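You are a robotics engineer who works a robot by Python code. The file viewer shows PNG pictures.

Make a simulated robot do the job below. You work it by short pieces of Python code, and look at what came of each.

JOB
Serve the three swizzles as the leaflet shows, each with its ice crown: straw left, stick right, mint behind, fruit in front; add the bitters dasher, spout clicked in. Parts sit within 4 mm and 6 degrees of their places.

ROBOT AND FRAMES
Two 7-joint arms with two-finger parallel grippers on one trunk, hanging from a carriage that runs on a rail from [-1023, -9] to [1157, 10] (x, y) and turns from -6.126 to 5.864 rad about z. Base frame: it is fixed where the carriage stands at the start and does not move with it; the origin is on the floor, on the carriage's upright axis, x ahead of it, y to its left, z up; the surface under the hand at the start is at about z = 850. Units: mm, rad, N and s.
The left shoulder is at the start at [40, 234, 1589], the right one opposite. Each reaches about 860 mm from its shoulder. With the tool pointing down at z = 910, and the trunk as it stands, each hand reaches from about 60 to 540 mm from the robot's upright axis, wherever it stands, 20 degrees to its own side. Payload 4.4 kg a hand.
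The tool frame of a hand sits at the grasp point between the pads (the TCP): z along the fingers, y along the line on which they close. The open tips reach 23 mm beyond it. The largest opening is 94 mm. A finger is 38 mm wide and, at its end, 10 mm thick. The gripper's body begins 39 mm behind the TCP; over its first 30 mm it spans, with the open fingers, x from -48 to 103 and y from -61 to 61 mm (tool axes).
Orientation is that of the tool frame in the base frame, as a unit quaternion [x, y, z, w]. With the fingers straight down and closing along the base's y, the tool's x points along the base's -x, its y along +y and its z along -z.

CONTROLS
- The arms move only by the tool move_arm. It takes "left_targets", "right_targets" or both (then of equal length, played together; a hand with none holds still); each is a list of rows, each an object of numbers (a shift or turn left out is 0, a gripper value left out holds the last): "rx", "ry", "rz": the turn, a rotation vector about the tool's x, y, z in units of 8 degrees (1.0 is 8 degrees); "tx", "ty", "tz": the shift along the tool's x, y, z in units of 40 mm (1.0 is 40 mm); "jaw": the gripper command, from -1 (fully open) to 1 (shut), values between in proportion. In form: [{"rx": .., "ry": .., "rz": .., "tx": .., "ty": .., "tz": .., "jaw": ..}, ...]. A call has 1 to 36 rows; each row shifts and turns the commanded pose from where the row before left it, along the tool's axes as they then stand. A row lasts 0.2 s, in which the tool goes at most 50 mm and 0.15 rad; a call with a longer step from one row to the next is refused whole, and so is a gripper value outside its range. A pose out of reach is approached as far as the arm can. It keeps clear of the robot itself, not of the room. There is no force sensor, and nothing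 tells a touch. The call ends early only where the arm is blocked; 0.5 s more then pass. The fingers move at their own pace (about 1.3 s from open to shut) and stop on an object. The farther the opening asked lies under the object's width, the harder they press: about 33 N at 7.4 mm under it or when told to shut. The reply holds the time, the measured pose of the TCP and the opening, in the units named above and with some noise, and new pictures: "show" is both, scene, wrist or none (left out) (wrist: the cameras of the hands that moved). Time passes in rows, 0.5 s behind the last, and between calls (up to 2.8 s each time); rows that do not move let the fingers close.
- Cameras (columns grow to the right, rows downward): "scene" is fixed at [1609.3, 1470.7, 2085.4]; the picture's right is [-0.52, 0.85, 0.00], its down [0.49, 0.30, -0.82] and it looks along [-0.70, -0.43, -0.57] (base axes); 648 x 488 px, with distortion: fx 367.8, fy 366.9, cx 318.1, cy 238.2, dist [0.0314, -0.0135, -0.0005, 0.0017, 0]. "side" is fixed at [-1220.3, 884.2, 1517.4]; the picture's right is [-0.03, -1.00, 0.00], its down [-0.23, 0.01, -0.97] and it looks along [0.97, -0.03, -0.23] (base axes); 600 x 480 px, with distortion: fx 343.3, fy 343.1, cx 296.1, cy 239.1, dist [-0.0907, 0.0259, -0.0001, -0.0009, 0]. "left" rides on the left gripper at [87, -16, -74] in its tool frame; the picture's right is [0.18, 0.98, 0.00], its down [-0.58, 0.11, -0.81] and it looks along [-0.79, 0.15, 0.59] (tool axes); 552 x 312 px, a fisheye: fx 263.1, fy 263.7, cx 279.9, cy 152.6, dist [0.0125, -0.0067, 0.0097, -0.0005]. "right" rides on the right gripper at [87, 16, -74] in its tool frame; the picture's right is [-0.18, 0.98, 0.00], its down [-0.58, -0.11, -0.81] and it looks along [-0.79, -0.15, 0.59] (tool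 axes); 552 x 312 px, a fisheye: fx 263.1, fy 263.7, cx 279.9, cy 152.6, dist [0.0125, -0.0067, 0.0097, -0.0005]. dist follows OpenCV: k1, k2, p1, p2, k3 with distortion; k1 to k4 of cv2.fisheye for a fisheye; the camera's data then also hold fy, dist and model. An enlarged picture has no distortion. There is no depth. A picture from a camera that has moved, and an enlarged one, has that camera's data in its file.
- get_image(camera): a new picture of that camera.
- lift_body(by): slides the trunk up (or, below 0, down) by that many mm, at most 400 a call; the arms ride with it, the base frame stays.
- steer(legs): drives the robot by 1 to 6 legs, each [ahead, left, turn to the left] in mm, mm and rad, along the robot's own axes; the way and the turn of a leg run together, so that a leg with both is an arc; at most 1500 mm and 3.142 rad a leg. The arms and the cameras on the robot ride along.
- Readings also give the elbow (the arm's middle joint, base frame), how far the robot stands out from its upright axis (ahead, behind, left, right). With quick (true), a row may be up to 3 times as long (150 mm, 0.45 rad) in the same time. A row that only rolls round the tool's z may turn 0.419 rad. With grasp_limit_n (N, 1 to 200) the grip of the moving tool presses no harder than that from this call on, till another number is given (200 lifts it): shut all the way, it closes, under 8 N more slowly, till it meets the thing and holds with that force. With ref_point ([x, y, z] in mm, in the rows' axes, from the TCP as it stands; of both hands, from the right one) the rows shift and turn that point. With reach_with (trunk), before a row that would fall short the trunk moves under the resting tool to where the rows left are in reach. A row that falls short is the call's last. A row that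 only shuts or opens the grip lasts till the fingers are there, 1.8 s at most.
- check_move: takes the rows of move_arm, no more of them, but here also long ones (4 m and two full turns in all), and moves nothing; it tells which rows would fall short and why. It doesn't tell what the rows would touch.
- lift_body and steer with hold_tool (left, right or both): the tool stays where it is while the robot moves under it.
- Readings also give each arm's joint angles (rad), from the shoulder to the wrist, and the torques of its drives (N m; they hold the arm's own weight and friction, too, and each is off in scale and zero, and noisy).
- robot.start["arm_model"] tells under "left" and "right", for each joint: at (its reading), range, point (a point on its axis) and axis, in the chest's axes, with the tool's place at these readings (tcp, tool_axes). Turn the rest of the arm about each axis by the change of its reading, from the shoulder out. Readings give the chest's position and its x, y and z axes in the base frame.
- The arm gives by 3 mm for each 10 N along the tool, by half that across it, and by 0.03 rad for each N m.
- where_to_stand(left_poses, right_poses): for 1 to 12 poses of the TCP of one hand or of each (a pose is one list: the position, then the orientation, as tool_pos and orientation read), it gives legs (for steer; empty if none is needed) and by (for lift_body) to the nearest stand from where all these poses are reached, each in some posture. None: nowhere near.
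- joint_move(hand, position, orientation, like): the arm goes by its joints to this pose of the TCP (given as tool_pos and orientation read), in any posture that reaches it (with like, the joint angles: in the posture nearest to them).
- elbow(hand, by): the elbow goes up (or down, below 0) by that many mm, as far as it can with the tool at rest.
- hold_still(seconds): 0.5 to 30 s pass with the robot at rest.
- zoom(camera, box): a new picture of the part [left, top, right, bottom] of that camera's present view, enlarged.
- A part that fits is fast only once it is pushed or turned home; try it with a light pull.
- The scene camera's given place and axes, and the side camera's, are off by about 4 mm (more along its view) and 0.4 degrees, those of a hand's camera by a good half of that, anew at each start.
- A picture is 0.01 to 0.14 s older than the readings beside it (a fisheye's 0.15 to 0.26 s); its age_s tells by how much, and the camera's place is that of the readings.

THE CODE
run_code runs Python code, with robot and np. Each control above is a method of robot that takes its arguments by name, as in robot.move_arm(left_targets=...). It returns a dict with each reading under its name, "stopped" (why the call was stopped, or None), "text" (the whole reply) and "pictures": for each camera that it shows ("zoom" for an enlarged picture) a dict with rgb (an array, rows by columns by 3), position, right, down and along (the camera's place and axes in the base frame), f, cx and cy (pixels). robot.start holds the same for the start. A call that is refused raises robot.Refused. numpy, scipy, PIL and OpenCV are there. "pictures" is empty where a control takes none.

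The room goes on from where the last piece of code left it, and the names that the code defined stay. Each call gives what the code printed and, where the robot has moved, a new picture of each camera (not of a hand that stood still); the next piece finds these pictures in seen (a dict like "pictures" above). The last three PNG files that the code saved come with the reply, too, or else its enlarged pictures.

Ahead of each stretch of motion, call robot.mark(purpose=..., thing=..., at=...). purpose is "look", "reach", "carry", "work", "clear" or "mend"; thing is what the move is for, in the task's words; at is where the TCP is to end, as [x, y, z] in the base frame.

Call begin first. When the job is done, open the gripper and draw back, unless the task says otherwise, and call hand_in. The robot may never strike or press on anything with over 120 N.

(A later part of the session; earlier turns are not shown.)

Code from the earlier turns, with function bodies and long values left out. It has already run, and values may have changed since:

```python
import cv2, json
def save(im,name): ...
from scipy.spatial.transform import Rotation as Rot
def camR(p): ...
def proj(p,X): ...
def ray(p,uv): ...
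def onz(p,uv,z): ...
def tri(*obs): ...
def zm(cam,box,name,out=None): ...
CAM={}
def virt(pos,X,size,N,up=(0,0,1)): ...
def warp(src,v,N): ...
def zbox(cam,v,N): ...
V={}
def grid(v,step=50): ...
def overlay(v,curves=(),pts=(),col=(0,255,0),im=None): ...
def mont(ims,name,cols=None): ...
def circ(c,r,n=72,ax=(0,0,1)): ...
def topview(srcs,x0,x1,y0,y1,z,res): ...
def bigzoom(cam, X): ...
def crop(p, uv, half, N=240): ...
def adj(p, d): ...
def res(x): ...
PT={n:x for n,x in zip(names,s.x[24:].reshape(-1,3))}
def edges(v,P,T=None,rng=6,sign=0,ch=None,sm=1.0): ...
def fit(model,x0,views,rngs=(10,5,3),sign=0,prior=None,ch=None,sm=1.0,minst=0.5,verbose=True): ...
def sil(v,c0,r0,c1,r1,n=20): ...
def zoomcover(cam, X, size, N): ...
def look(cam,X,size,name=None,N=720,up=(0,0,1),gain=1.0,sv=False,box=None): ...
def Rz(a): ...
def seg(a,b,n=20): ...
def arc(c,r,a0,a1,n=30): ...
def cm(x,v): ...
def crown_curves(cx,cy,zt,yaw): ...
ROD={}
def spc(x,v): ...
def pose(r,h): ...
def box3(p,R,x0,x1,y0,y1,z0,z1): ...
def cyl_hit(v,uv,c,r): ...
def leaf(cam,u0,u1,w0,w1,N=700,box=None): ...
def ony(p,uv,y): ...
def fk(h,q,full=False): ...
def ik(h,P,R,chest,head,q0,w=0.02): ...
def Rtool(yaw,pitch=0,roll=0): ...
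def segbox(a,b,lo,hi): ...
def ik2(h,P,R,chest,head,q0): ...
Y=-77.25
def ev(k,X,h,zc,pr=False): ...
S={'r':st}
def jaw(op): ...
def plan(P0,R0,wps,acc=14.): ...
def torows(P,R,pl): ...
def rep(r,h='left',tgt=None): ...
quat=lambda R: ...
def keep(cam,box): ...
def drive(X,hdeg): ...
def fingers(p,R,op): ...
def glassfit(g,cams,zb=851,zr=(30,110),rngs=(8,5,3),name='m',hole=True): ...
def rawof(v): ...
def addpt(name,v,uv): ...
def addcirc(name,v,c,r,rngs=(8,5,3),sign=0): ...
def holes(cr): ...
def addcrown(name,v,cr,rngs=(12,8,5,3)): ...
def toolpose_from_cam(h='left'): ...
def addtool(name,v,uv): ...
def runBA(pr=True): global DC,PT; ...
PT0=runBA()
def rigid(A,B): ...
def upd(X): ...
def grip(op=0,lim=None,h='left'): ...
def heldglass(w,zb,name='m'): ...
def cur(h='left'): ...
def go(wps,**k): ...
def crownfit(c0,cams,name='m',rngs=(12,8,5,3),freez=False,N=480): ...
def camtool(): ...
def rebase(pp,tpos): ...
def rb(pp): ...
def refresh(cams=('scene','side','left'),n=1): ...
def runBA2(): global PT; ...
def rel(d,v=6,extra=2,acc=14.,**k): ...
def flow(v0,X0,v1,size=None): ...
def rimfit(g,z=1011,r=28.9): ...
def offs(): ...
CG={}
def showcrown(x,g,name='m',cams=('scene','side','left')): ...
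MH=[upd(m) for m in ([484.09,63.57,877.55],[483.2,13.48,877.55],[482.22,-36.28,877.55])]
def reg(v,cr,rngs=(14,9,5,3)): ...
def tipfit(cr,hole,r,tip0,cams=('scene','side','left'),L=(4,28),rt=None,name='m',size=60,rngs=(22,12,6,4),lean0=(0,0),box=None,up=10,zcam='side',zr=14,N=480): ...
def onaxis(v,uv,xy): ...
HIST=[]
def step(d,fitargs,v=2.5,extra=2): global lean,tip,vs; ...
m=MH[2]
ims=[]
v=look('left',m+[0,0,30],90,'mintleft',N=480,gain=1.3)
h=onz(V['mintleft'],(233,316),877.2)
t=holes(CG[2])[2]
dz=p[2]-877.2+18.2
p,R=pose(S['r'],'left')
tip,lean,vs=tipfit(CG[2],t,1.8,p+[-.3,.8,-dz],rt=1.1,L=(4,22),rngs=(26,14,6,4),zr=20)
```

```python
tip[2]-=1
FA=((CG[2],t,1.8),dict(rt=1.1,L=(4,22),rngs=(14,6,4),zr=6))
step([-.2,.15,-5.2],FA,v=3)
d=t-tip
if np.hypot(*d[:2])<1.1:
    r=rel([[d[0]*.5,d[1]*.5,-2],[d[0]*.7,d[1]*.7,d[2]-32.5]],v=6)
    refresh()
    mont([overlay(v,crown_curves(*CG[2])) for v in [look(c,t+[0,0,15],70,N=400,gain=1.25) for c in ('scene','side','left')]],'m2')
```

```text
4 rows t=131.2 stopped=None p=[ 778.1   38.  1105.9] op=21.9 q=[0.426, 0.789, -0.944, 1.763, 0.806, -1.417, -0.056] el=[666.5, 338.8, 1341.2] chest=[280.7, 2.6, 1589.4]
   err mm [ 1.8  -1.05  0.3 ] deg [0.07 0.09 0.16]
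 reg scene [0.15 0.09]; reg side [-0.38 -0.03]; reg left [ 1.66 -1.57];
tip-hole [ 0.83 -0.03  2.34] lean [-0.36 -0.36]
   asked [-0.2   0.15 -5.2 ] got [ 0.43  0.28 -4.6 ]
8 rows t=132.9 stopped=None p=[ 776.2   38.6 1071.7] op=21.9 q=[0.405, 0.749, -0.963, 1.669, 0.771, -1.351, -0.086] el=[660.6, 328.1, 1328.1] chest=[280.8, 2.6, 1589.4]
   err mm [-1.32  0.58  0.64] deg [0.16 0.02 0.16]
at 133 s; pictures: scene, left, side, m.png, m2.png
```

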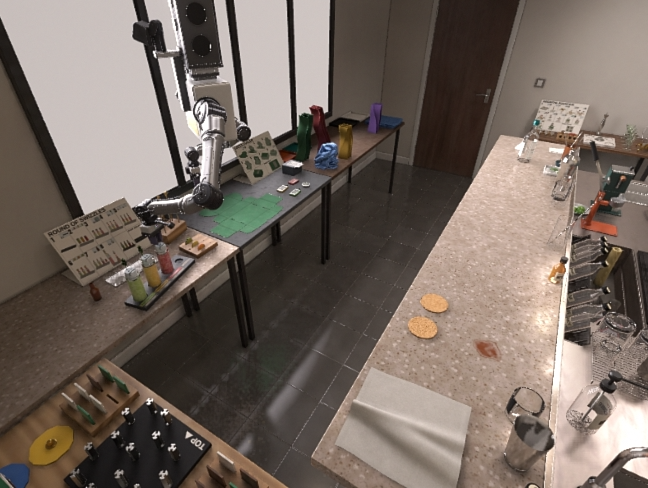

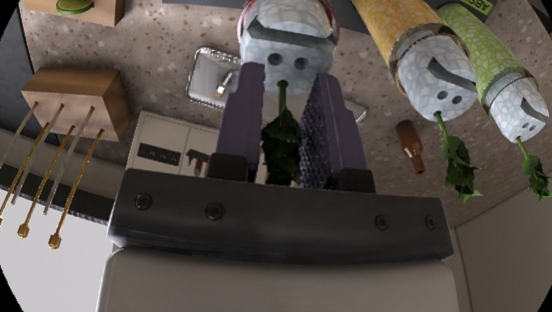

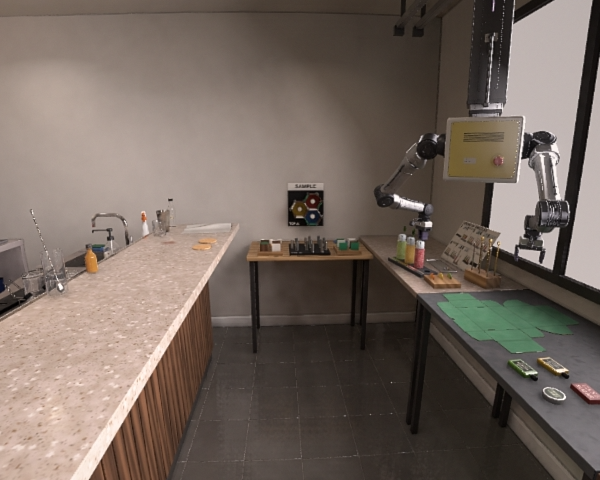

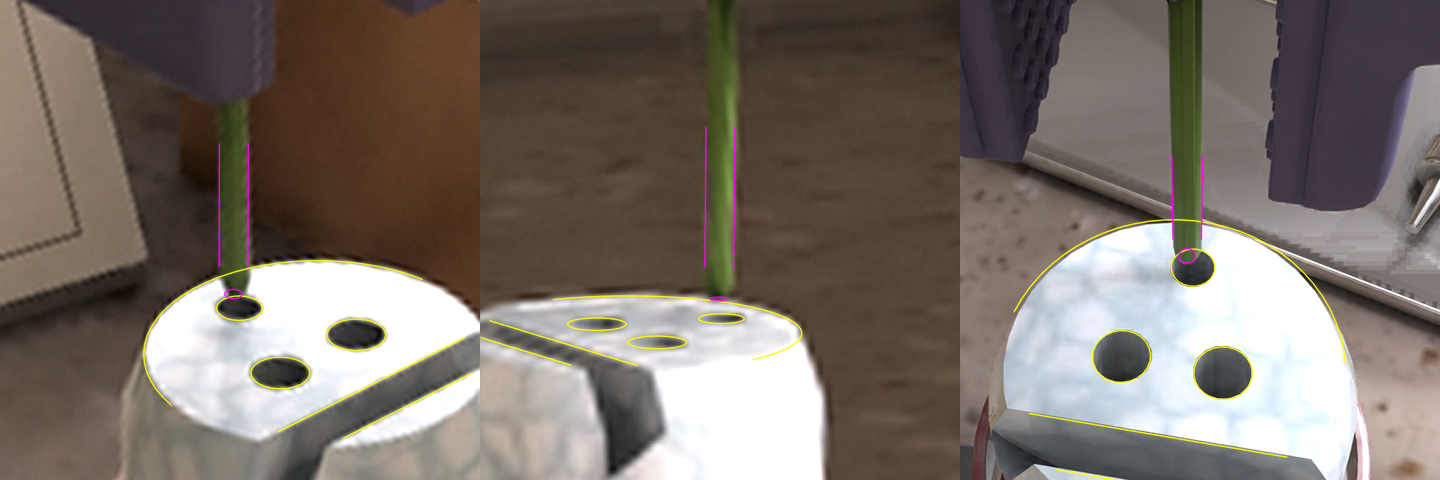

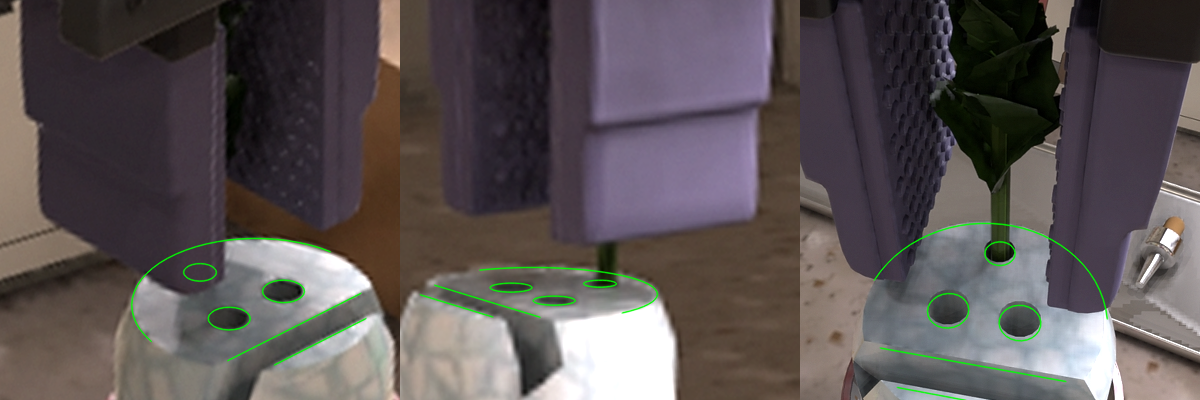

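```python
robot.mark(purpose='clear',thing='third mint sprig',at=[t[0],t[1],1135])
r=grip(44)
def rodline(k):
    x=ROD[k];a=upd([x[0],x[1],915]);b=upd([x[2],x[3],1070]);return a,(b-a)/(b[2]-a[2])
def rodat(k,z):
    a,u=rodline(k);return a+u*(z-a[2])
def tiltR(u,R0):
    u=np.array(u,float)/np.linalg.norm(u);ax=np.cross([0,0,1],u)
    return Rot.from_rotvec(ax).as_matrix()@R0
print(upd(PT0['s1']),PT['s1'],PT['k1'])
k='straw1';a,u=rodline(k);Rg=tiltR(u,Rtool(-78.3))
g=rodat(k,1082.3)
robot.mark(purpose='reach',thing='first straw',at=g.tolist())
p,R=cur()
r=go([dict(p=[p[0],p[1],1140],b=18,v=30),dict(p=rodat(k,1150)+[8,8,0],R=Rg,b=20,op=26),dict(p=rodat(k,1114),v=14)],extra=2)
refresh()
ims=[]
for c in ('scene','side'):
    v=look(c,t+[0,0,30],90,N=400,gain=1.4);ims.append(overlay(v,[seg(t,t+[0,0,70])],[t+[0,0,57]]))
top=rodat(k,1075.5)
v=look('left',top-[0,0,5],50,'rodleft',N=400,gain=1.3);ims.append(overlay(v,[circ(top,3)]+sil(v,rodat(k,1040),3,top,3)))
mont(ims,'m')
```

```text
t=133.9 stopped=None p=[ 775.8   38.2 1069.7] op=43.6 q=[0.407, 0.747, -0.967, 1.665, 0.771, -1.347, -0.094] el=[660.6, 328.1, 1328.1] chest=[280.7, 2.6, 1589.3]
[ 577.31 -188.49 1075.52] [ 577.25 -188.36 1075.55] [ 581.92 -231.71 1095.81]
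17 rows t=137.4 stopped=None p=[ 577.9 -188.8 1116.7] op=26.7 q=[0.487, 0.194, -1.197, 1.698, 0.529, -1.709, 0.358] el=[613.7, 135.8, 1263.2] chest=[280.6, 2.6, 1589.9]
   err mm [0.62 0.3  2.7 ] deg [-0.11  0.08 -0.  ]
at 137 s; pictures: scene, left, side, m.png
```

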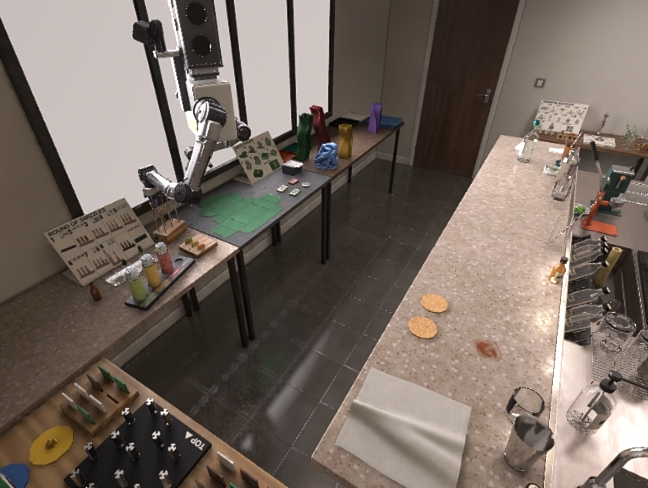

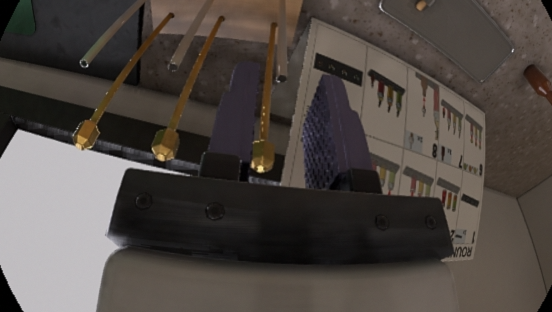

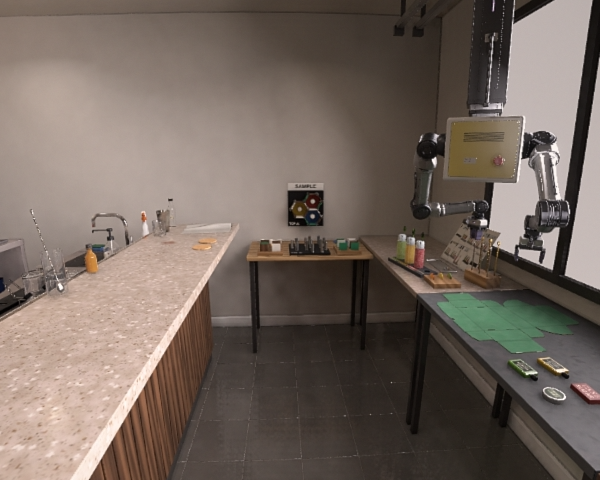

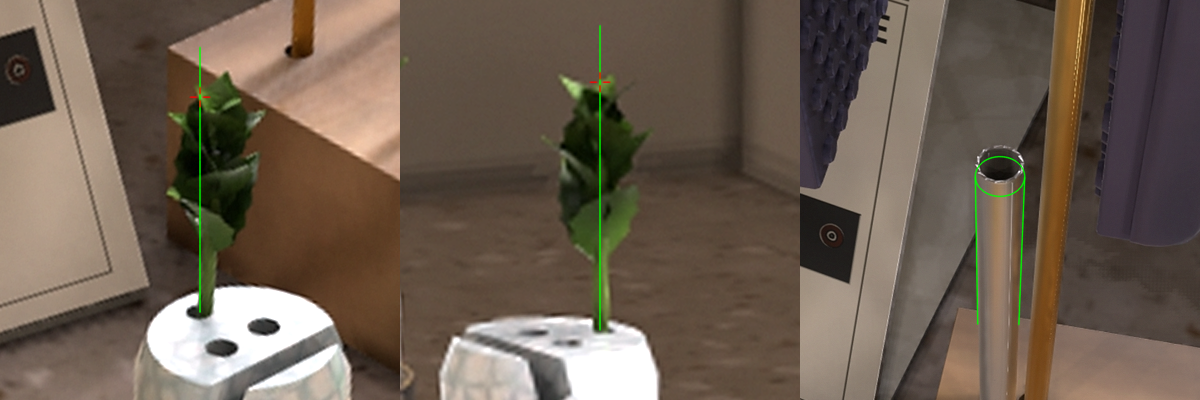

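```python
V['knobs']=look('left',PT['k1'],30,N=400,gain=1.3);V['knob2']=look('left',PT['k2'],30,N=400,gain=1.3);V['knob3']=look('left',PT['k3'],30,N=400,gain=1.3)
r=rel([-.6,.5,-32.6],v=14,extra=0)
r=grip(0,lim=15)
p,R=cur()
for i in range(3): CG[i],_=crownfit(CG[i],('scene',),name=None,rngs=(6,4,3))
t=holes(CG[0])[0]
def rodpath(p,t,Ltip,clear=1112,fwd=8,hover=22):
    zt=clear+Ltip;f=np.r_[Rz(12.75)[:2,1]*fwd,0]
    return [dict(p=p+[0,0,62],v=18,b=6),dict(p=p+[6,14,120],b=35),dict(p=[min(735,t[0]-50),-55,zt],R=Rtool(Y),b=45),dict(p=np.r_[t[:2],zt]+f,b=22),dict(p=np.r_[t[:2],t[2]+Ltip+hover+16]+f*.5,v=20,b=3),dict(p=np.r_[t[:2],t[2]+Ltip+hover]+f*.35,v=7)]
wp=rodpath(p,t,232)
go(wp,check='only',extra=2)
mont([V[k]['rgb'] for k in ('knobs','knob2','knob3')],'m')
```

```text
3 rows t=138.5 stopped=None p=[ 578.2 -187.6 1084.1] op=26.7 q=[0.464, 0.187, -1.213, 1.611, 0.504, -1.621, 0.33] el=[608.5, 137.9, 1260.1] chest=[280.7, 2.6, 1590.0]
   err mm [ 0.9  0.7 -0. ] deg [-0.11  0.08 -0.  ]
t=139.8 stopped=None p=[ 578.  -187.7 1083.7] op=4.8 q=[0.464, 0.187, -1.213, 1.609, 0.503, -1.621, 0.33] el=[605.9, 135.8, 1257.7] chest=[280.7, 2.6, 1589.9]
fit [970.48  99.8   13.25] medres 0.28
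fit [869.98  77.21  12.61] medres 0.46
fit [772.54  53.38  12.82] medres 0.28
26 rows; check: every row is in reach
at 140 s; pictures: scene, left, side, m.png
```

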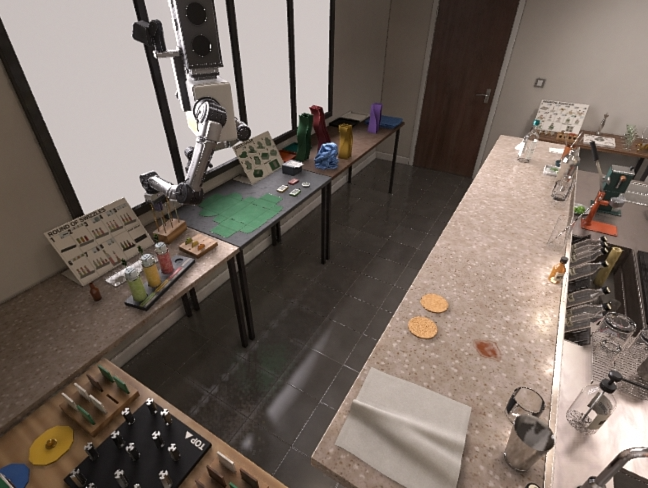

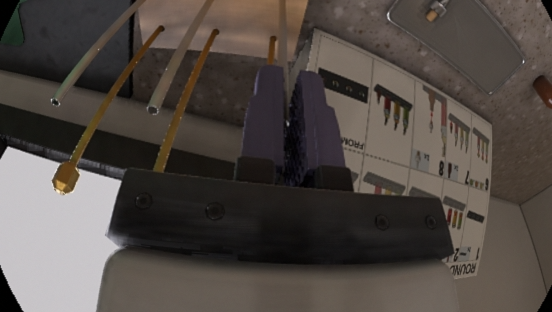

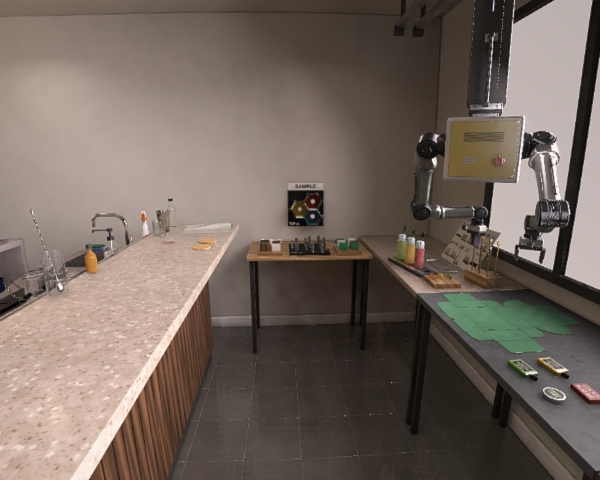

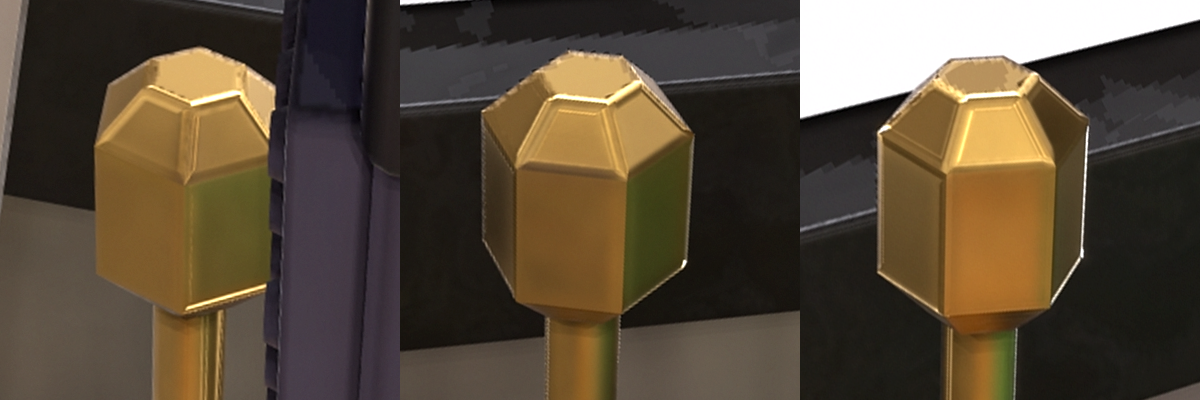

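```python
robot.mark(purpose='carry',thing='first straw into the left hole of the absinthe crown',at=[t[0],t[1],1120])
r=go(rodpath(p,t,232,hover=14),extra=2)
refresh()
p,R=pose(S['r'],'left')
ims=[]
for c in ('scene','side'):
    ims.append(look(c,t+[0,0,125],290,'rod'+c,N=640,gain=1.5)['rgb'])
print(proj(CAM['left'],t))
ims.append(look('left',t+[0,0,15],70,'rodl',N=640,gain=1.1,box=[235,0,335,10])['rgb'])
mont(ims,'m')
```

```text
26 rows t=145.1 stopped=None p=[ 976.2  104.3 1281.3] op=4.7 q=[1.002, 0.967, -1.107, 1.428, 1.267, -1.504, -0.447] el=[753.5, 342.3, 1473.5] chest=[280.7, 2.6, 1589.4]
   err mm [ 0.01  0.28 -2.27] deg [-0.16 -0.02 -0.25]
[[282.13 -23.41]]
at 145 s; pictures: scene, left, side, m.png
```

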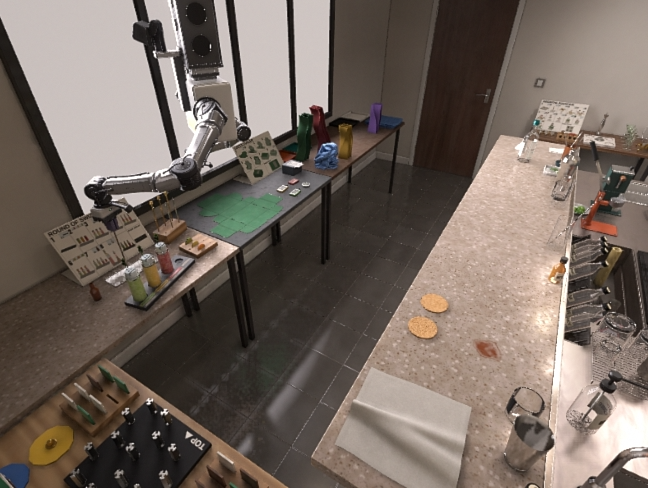

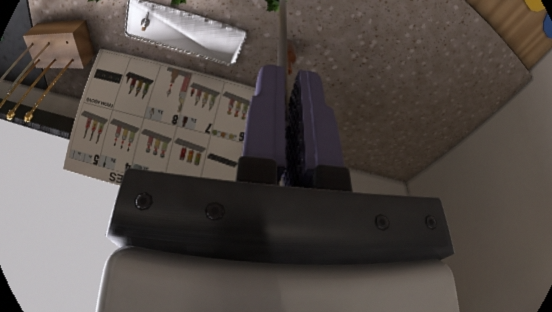

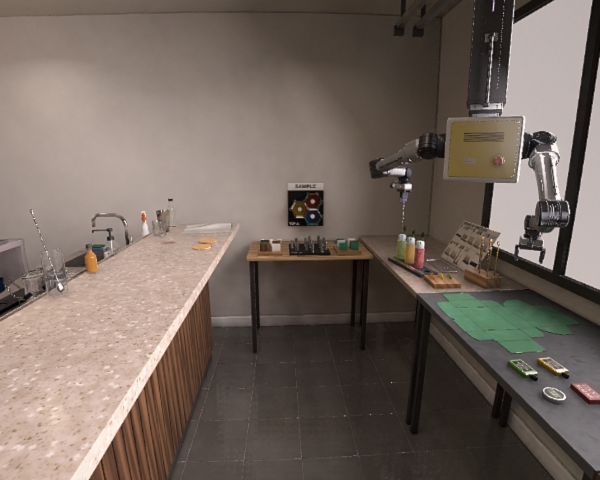

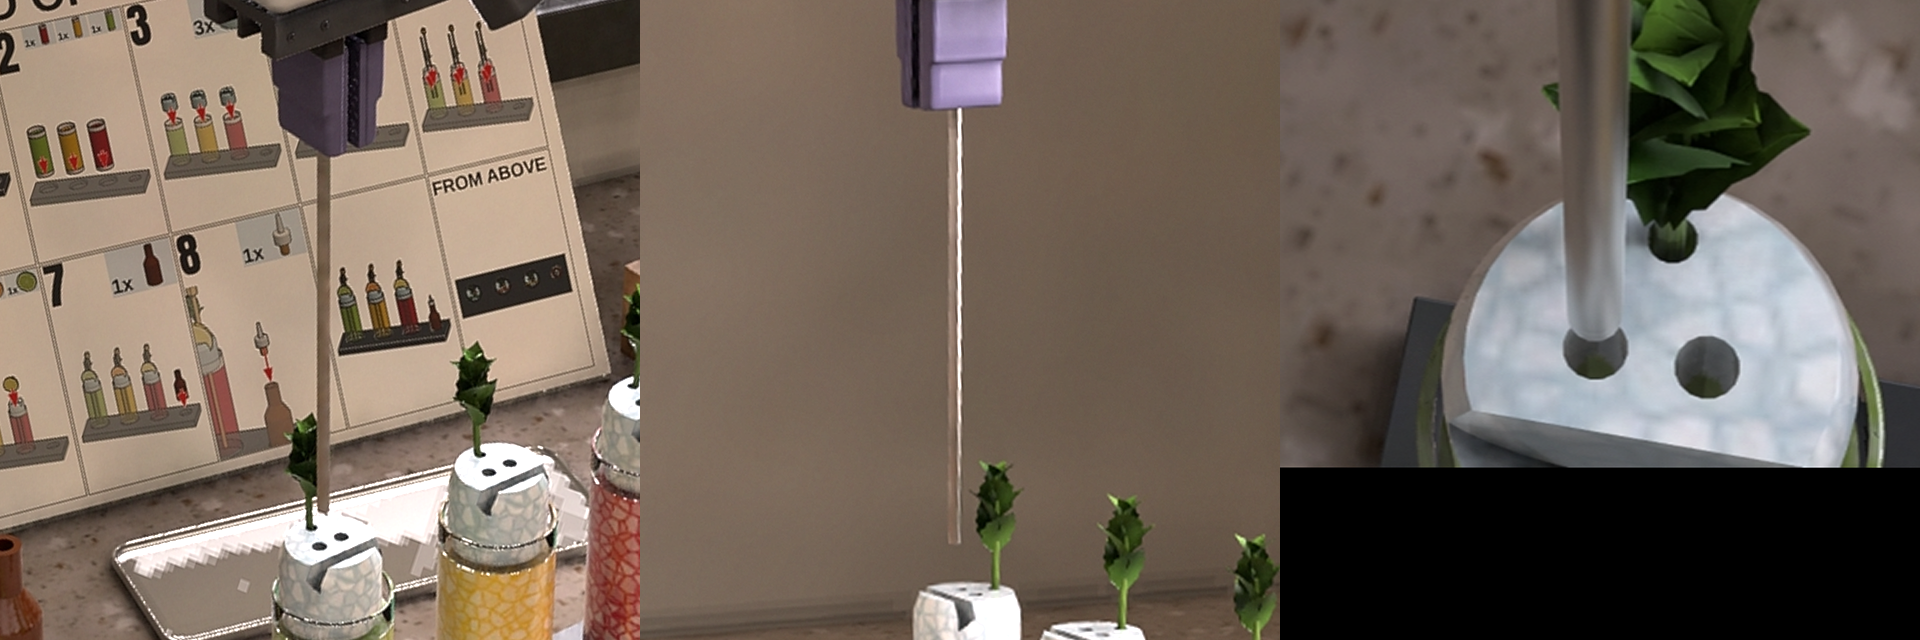

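```python
def rodfit(cr,hole,r,tip0,lean0=(0,0),L=(3,32),rt=None,rngs=(22,12,6,4),zr=14,up=10,name='m',size=60,N=480,cams=('scene','side','left'),leanw=3.,zfix=False,endarc=True):
    rt=r if rt is None else rt
    vs=[];tip0=np.array(tip0,float)
    for c in cams:
        box=None
        if c=='left':
            u=proj(CAM['left'],hole)[0]
            if u[1]<25: hw=max(42,30-u[1]);box=[u[0]-hw,0,u[0]+hw,6]
        v=look(c,np.r_[hole[:2],hole[2]+up],size,N=N,gain=1.2,box=None if box is None else [int(b) for b in box]);w,d=reg(v,cr);vs.append(w);print(' reg',c,d,end=';')
    print()
    def m(x,v,z):
        a=np.array([x[0],x[1],z]);u=np.array([x[2]/57.3,x[3]/57.3,1])
        o=sil(v,a+u*L[0],r,a+u*L[1],r,24)
        if v['cam']=='left' and endarc:
            d=v['position']-a;an=np.degrees(np.arctan2(d[1],d[0]));o.append(arc(a,rt,an-55,an+55,24))
        return o
    z=tip0[2];x=np.r_[tip0[:2],lean0]
    for it in range(2):
        x=fit(lambda x,v:m(x,v,z)[:2 if it==0 else 3],x,vs,rngs=rngs if it==0 else (7,4,3),verbose=False,prior=lambda x:(x[2:]-lean0)*leanw,sm=1.5)
        if it==0: x_sil=x.copy()
        for v in vs:
            if v['cam']!='side' or it or zfix: continue
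            def e(q,v):
                c=np.array([x[0],x[1],q[0]]);d=v['position']-c;an=np.degrees(np.arctan2(d[1],d[0]))
                return [arc(c,rt,an-45,an+45,9)]
            z=fit(e,[z],[v],rngs=(zr,5),verbose=False,sm=2)[0]
    tip=np.r_[x[:2],z];print('tip-hole',tip-hole,'(outline only',x_sil[:2]-hole[:2],') lean',x[2:])
    ims=[]
    for v in vs:
        im=overlay(v,crown_curves(*cr),col=(255,255,0))
        ims.append(overlay(v,m(x,v,z)+([circ(tip,rt,24)] if v['cam']!='left' else []),im=im,col=(255,0,255)))
    mont(ims,name);return tip,x[2:],vs
def leanfit(tip,r,z0,z1):
    vs=[look(c,[tip[0],tip[1],(z0+z1)/2],z1-z0+30,N=900,gain=1.3) for c in ('scene','side')]
    x=fit(lambda x,v:sil(v,[x[0],x[1],z0],r,[x[2],x[3],z1],r,60),np.r_[tip[:2],tip[:2]],vs,rngs=(10,5,3),verbose=False)
    l=np.degrees((x[2:]-x[:2])/(z1-z0));print('lean deg',l,'bottom',x[:2]);return l
tip0=tri((V['rodscene'],(322,512)),(V['rodside'],(314,543)))[0];print(tip0,p)
lean=leanfit(tip0,3,1100,1245)
tip,lean,vs=rodfit(CG[0],t,3,tip0,lean0=lean,up=20,size=70)
print('TCP to tip',p[2]-tip[2])
```

```text
[ 976.93  104.15 1059.31] [ 976.2  104.3 1281.3]
lean deg [-0.09 -0.09] bottom [976.35 103.9 ]
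 reg scene [0.04 0.06]; reg side [0.78 0.19]; reg left [ 0.85 -0.78];
tip-hole [-0.93  2.3  22.  ] (outline only [-0.77  2.25] ) lean [-0.08 -0.3 ]
TCP to tip 221.731554175067
at 145 s; pictures: m.png
```

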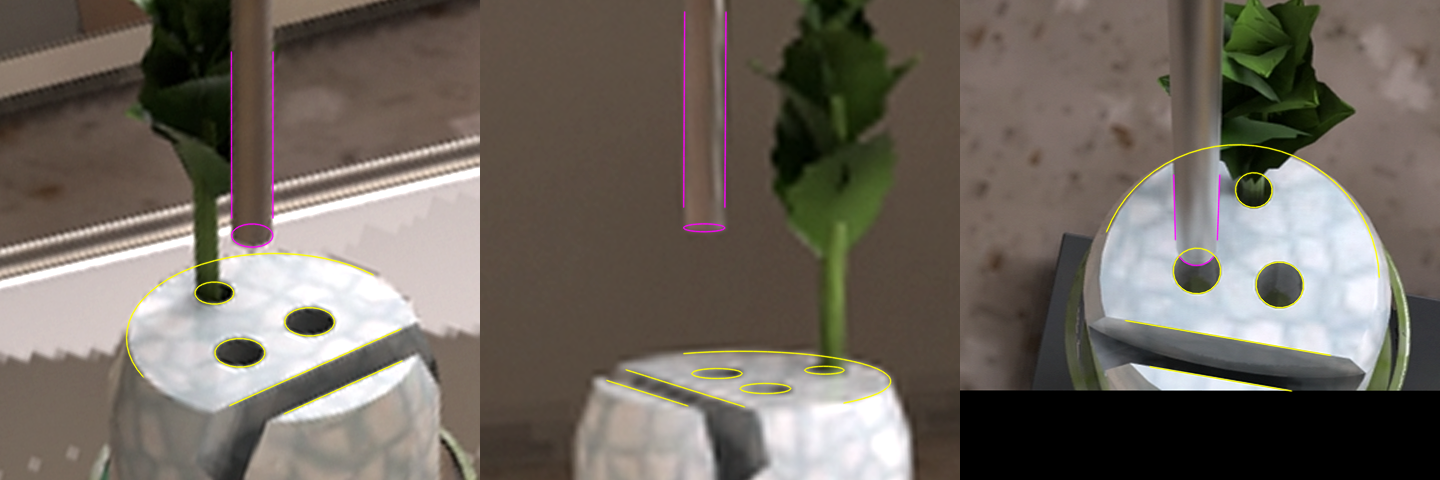

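```python
def rstep(d,cr,hole,r,v=3,extra=2,**k):
    global tip,vs
    old=tip.copy();rel(d,v=v,extra=extra);refresh()
    dd=np.atleast_2d(d)[-1]
    k.setdefault('rngs',(14,6,4));k.setdefault('zr',9)
    tip,l,vs=rodfit(cr,hole,r,old+dd,lean0=lean,**k);print('   asked',np.array(dd),'got',tip-old);HIST.append((dd,tip-old))
d=t-tip
rstep([[d[0],d[1],-8],[d[0],d[1],-17]],CG[0],t,3,v=4)
```

```text
7 rows t=146.6 stopped=None p=[ 976.2  102.7 1265.5] op=4.7 q=[0.981, 0.948, -1.112, 1.4, 1.253, -1.477, -0.454] el=[752.2, 337.3, 1468.9] chest=[280.7, 2.6, 1589.4]
   err mm [-0.93  0.7   1.2 ] deg [-0.16 -0.02 -0.25]
 reg scene [-0.02  0.02]; reg side [0.74 0.2 ]; reg left [ 0.3  -0.36];
tip-hole [ 0.27 -0.28  3.97] (outline only [ 0.21 -0.09] ) lean [-0.41  0.36]
   asked [  0.93  -2.3  -17.  ] got [  1.2   -2.58 -18.03]
at 147 s; pictures: scene, left, side, m.png
```

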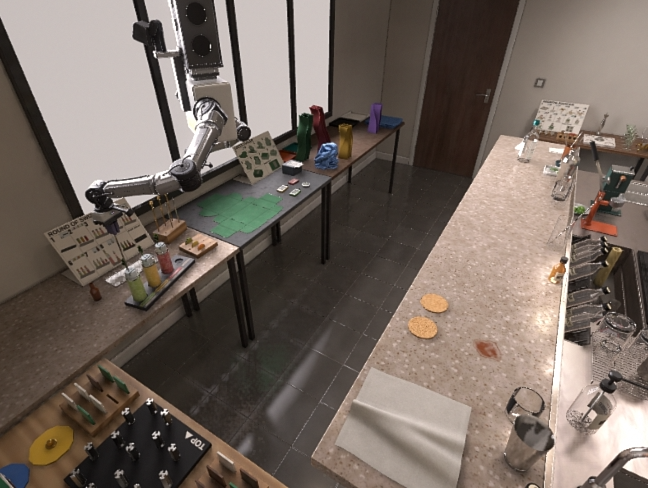

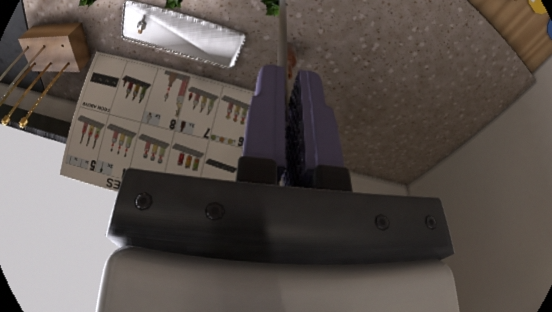

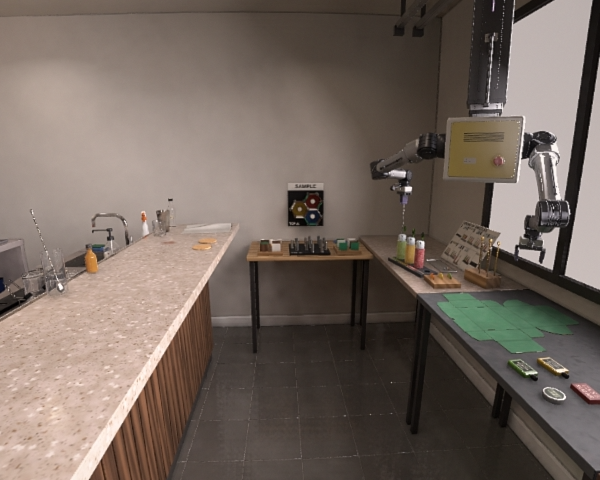

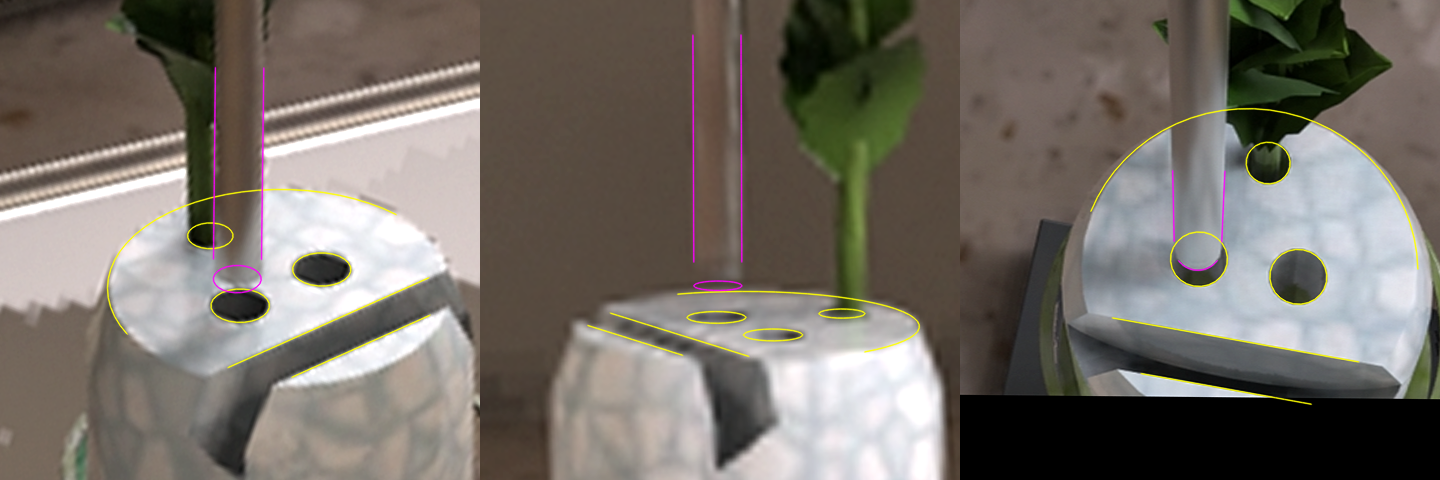

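```python
def view3(cr,X,size=50,name='m',N=440):
    ims=[]
    for c in ('scene','side','left'):
        box=None
        if c=='left':
            u=proj(CAM['left'],X)[0]
            if u[1]<25: hw=max(42,30-u[1]);box=[int(u[0]-hw),0,int(u[0]+hw),6]
        v=look(c,X,size,N=N,gain=1.15,box=box);ims.append(overlay(v,crown_curves(*cr)[:3]) if c!='left' else v['rgb'])
    mont(ims,name)
r=rel([-.15,.1,-8],v=2.5)
refresh();view3(CG[0],t+[0,0,5])
```

```text
6 rows t=147.9 stopped=None p=[ 976.7  100.9 1257.4] op=4.7 q=[0.972, 0.941, -1.115, 1.388, 1.246, -1.464, -0.457] el=[751.6, 335.2, 1465.6] chest=[280.6, 2.6, 1589.4]
   err mm [ 0.65 -1.9  -0.1 ] deg [-0.16 -0.02 -0.25]
at 148 s; pictures: scene, left, side, m.png
```

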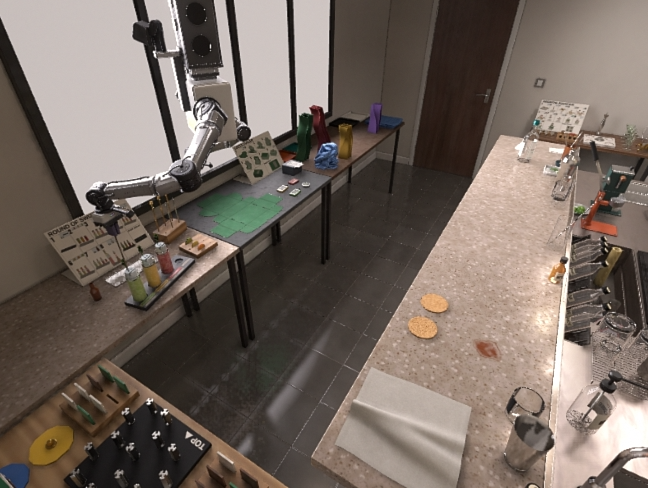

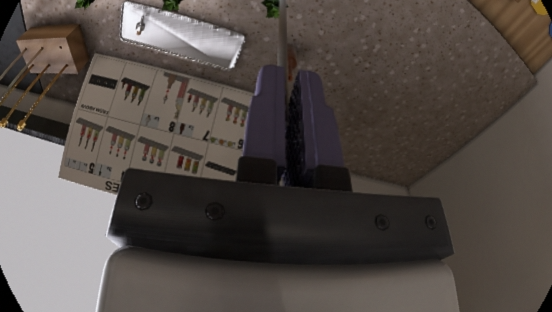

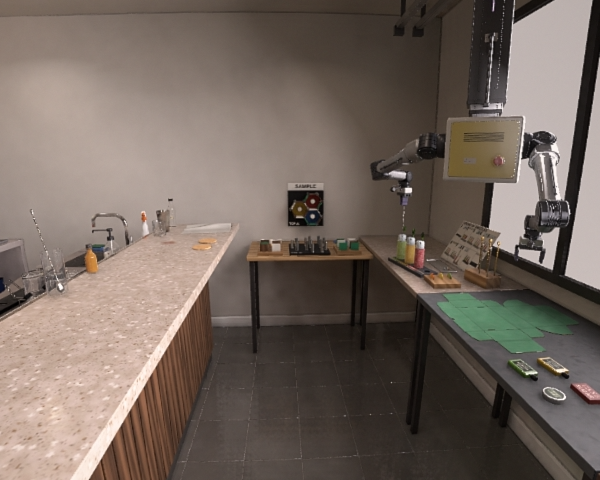

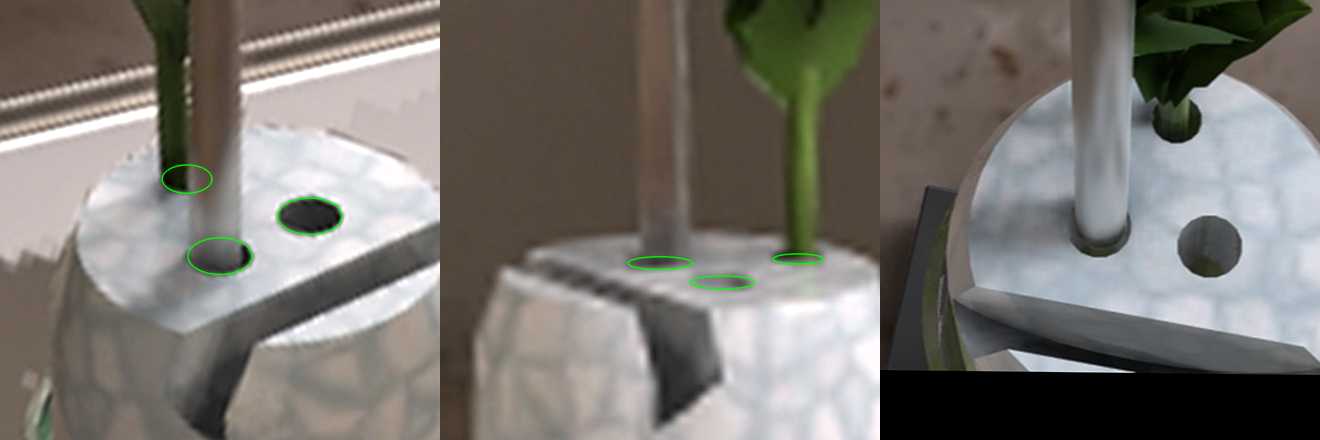

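```python
u=proj(CAM['left'],t)[0];hw=max(42,30-u[1]);box=[int(u[0]-hw),0,int(u[0]+hw),6]
v=look('left',t,16,N=480,gain=1.6,box=box);w,_=reg(look('left',t+[0,0,5],50,N=480,gain=1.2,box=box),CG[0])
v2=look('scene',t,16,N=480,gain=1.6)
mont([v['rgb'],v2['rgb']],'m');print(v['src']['f'])
print(leanfit(tip,3,1100,1220))
```

```text
1275.4
lean deg [-0.14 -0.12] bottom [977.33 100.56]
[-0.14 -0.12]
at 148 s; pictures: m.png
```

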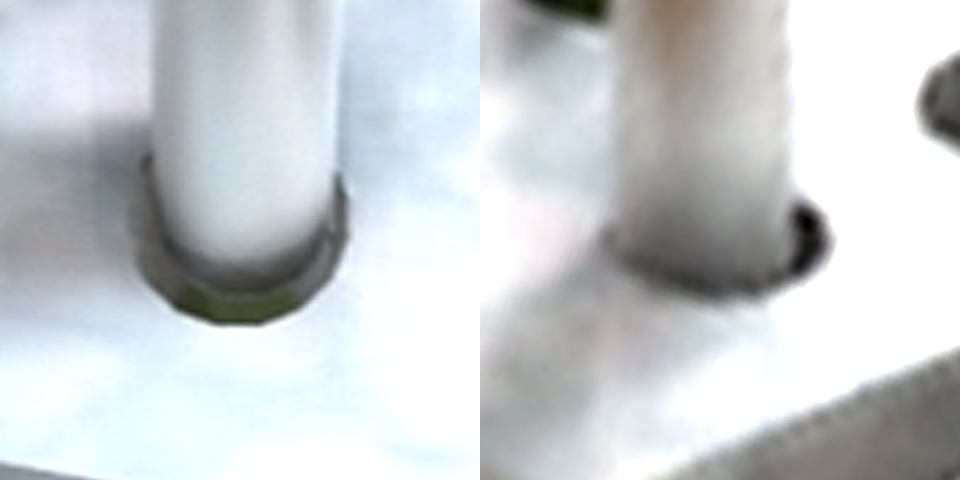

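```python
def shift(v0,v1,X,half=40):
    u=proj(v0,X)[0].round().astype(int);T=v0['rgb'][max(0,u[1]-half):u[1]+half,u[0]-half:u[0]+half]
    m=cv2.matchTemplate(v1['rgb'],T,cv2.TM_CCOEFF_NORMED);_,s,_,l=cv2.minMaxLoc(m)
    return (np.array(l)-[u[0]-half,max(0,u[1]-half)])*np.linalg.norm(X-v0['position'])/v0['f'],s
v1=look('side',t+[0,0,125],290,N=640,gain=1.5);print(shift(V['rodside'],v1,np.array([976,104,1272.]),36))
v2=look('scene',t+[0,0,125],290,N=640,gain=1.5);print(shift(V['rodscene'],v2,np.array([976,104,1285.]),36))
p,R=pose(S['r'],'left')
a=look('left',p+R@[0,0,10],30,N=480,gain=3.);b=look('scene',p+R@[0,0,10],50,N=480,gain=3.)
mont([overlay(a,[circ(p+R@[0,0,6.7],3)]),overlay(b,[circ(p+R@[0,0,6.7],3)])],'m')
```

```text
(array([ 2.7 , 24.31]), 0.9911709427833557)
(array([-2.19, 20.98]), 0.9562718868255615)
at 148 s; pictures: m.png
```

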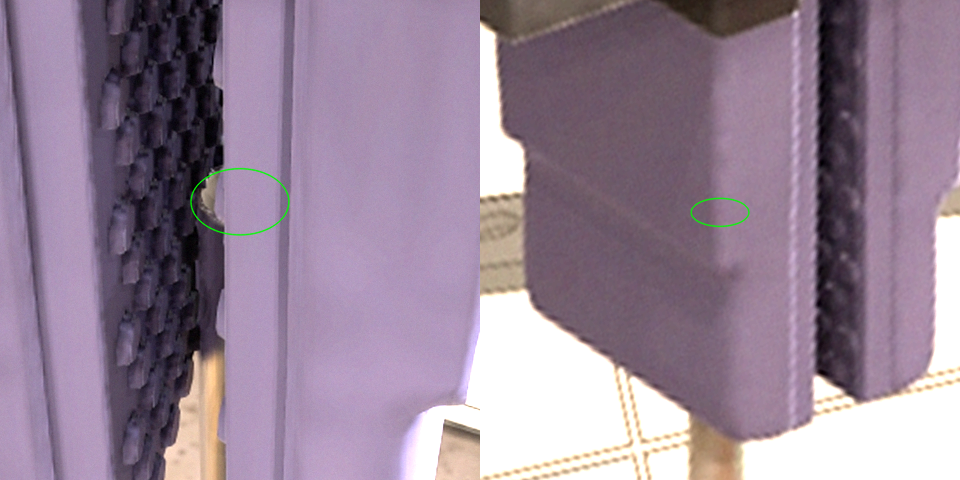

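```python
def handoff(cr,hole,pt):
    # true offset of a tool-fixed point from the hole's axis, by the hand camera
    p,R=pose(S['r'],'left');u=proj(CAM['left'],hole)[0];box=None
    if u[1]<40: hw=max(48,45-u[1]);box=[int(u[0]-hw),0,int(u[0]+hw),int(max(6,u[1]+30))]
    v=look('left',np.array(cr[:3]),70,N=520,gain=1.15,box=box)
    x=fit(lambda x,v:crown_curves(x[0],x[1],x[2],x[3]),cr,[v],rngs=(16,9,5,3),verbose=False,prior=lambda x:[(x[2]-cr[2])*3,(x[3]-cr[3])*.5])
    hh=np.array(hole)+np.r_[x[:3]-cr[:3]];save(overlay(v,crown_curves(*x)),'m.png')
    o=p+R@np.array(pt)-hh;print('crown seen',x-cr,'hand point - hole',o);return o
o0=handoff(CG[0],t,[0,0,15])
r=rel([[0,.5,-8],[0,.5,-85]],v=22)
refresh()
o=handoff(CG[0],t,[0,0,15])
x,_=crownfit(CG[0],('scene',),name=None,rngs=(6,4,3))
```

```text
crown seen [ 0.4  -0.85 -1.02  0.01] hand point - hole [ -0.5    0.42 205.85]
8 rows t=149.7 stopped=None p=[ 976.   101.8 1172.2] op=4.7 q=[0.871, 0.855, -1.134, 1.229, 1.192, -1.314, -0.52] el=[746.3, 312.7, 1428.1] chest=[280.6, 2.6, 1589.4]
   err mm [-0.7  0.4 -0.2] deg [-0.16 -0.02 -0.25]
crown seen [-0.07 -1.15 -1.45  0.14] hand point - hole [ -0.73   1.62 121.09]
fit [970.1   99.69  13.22] medres 0.25
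at 150 s; pictures: scene, left, side, m.png
```

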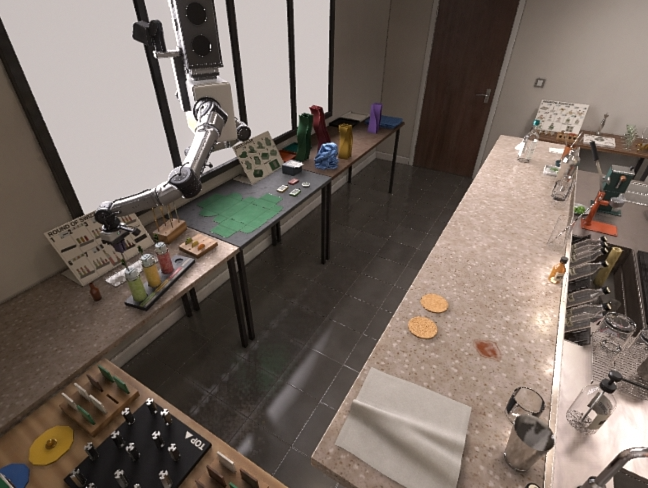

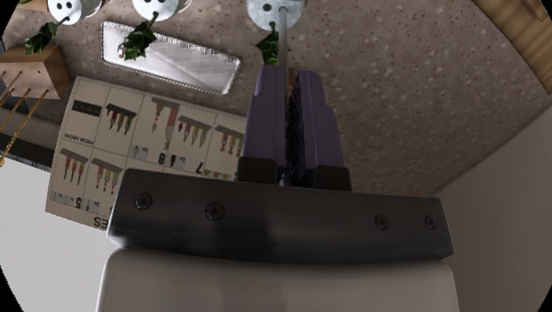

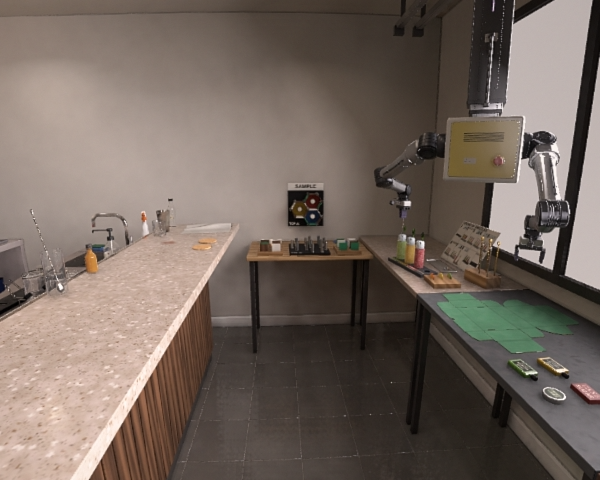

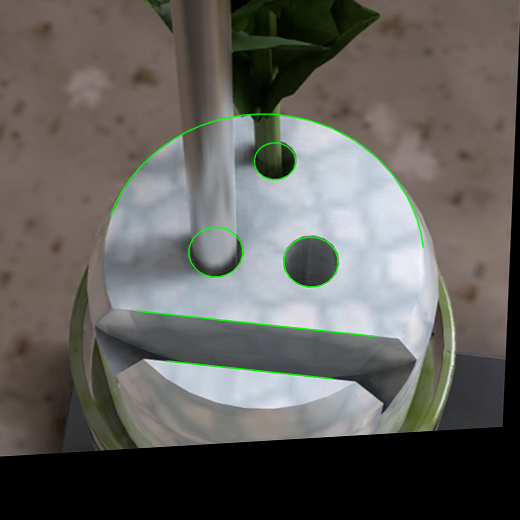

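```python
p,R=cur()
r=rel([.2,-.2,1120.5-p[2]],v=18,extra=0)
robot.mark(purpose='clear',thing='first straw',at=[t[0],t[1],1160])
r=grip(24)
def torod(k,zg,zh,op=26,yaw=-78.3,back=0,up=1165):
    a,u=rodline(k);Rg=tiltR(u,Rtool(yaw));g=rodat(k,zg)
    robot.mark(purpose='reach',thing={'straw':'straw ','stick':'swizzle stick '}[k[:5]]+k[5],at=g.tolist())
    p,R=cur()
    return go([dict(p=[p[0],p[1],up],b=20,v=30),dict(p=rodat(k,up)+[8,8,0],R=Rg,b=20,op=op),dict(p=rodat(k,zh),v=14)],extra=2)
r=torod('straw2',1082.3,1112)
refresh();k='straw2'
ims=[]
for c in ('scene','side'):
    v=look(c,t+[0,0,30],90,N=440,gain=1.4);ims.append(overlay(v,[],[t+[0,0,50],t+[0,0,60]]))
def rodtop(k,ztop=1075.5,r=3):
    top=rodat(k,ztop);v=look('left',top-[0,0,8],50,'rodleft',N=440,gain=1.3)
    a,u=rodline(k)
    m=lambda x,v:[c+np.r_[x[0],0,x[1]] for c in [circ(top,r,36)]+sil(v,top-u*35,r,top-u*2,r)]
    x=fit(m,[0,0],[v],rngs=(22,12,6,3));return x,overlay(v,m(x,v))
x,im=rodtop(k);mont(ims+[im],'m')
```

```text
4 rows t=151.0 stopped=None p=[ 977.7  102.  1120.2] op=4.7 q=[0.824, 0.777, -1.14, 1.08, 1.169, -1.223, -0.583] el=[744.6, 294.0, 1402.1] chest=[280.7, 2.6, 1589.4]
   err mm [ 1.5  0.4 -0.3] deg [ 0.    0.   -0.25]
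t=152.0 stopped=None p=[ 977.7  101.7 1120.2] op=23.4 q=[0.824, 0.777, -1.14, 1.08, 1.171, -1.223, -0.583] el=[744.6, 294.0, 1402.1] chest=[280.7, 2.6, 1589.4]
23 rows t=156.9 stopped=None p=[ 515.6 -200.9 1114.4] op=25.7 q=[0.602, 0.145, -1.454, 1.707, 0.621, -1.642, 0.613] el=[630.3, 102.4, 1282.9] chest=[280.7, 2.6, 1589.9]
   err mm [-3.    0.25  2.4 ] deg [-0.16 -0.11 -0.09]
fit [ 0.24 -0.08] medres 0.22
at 157 s; pictures: scene, left, side, m.png
```

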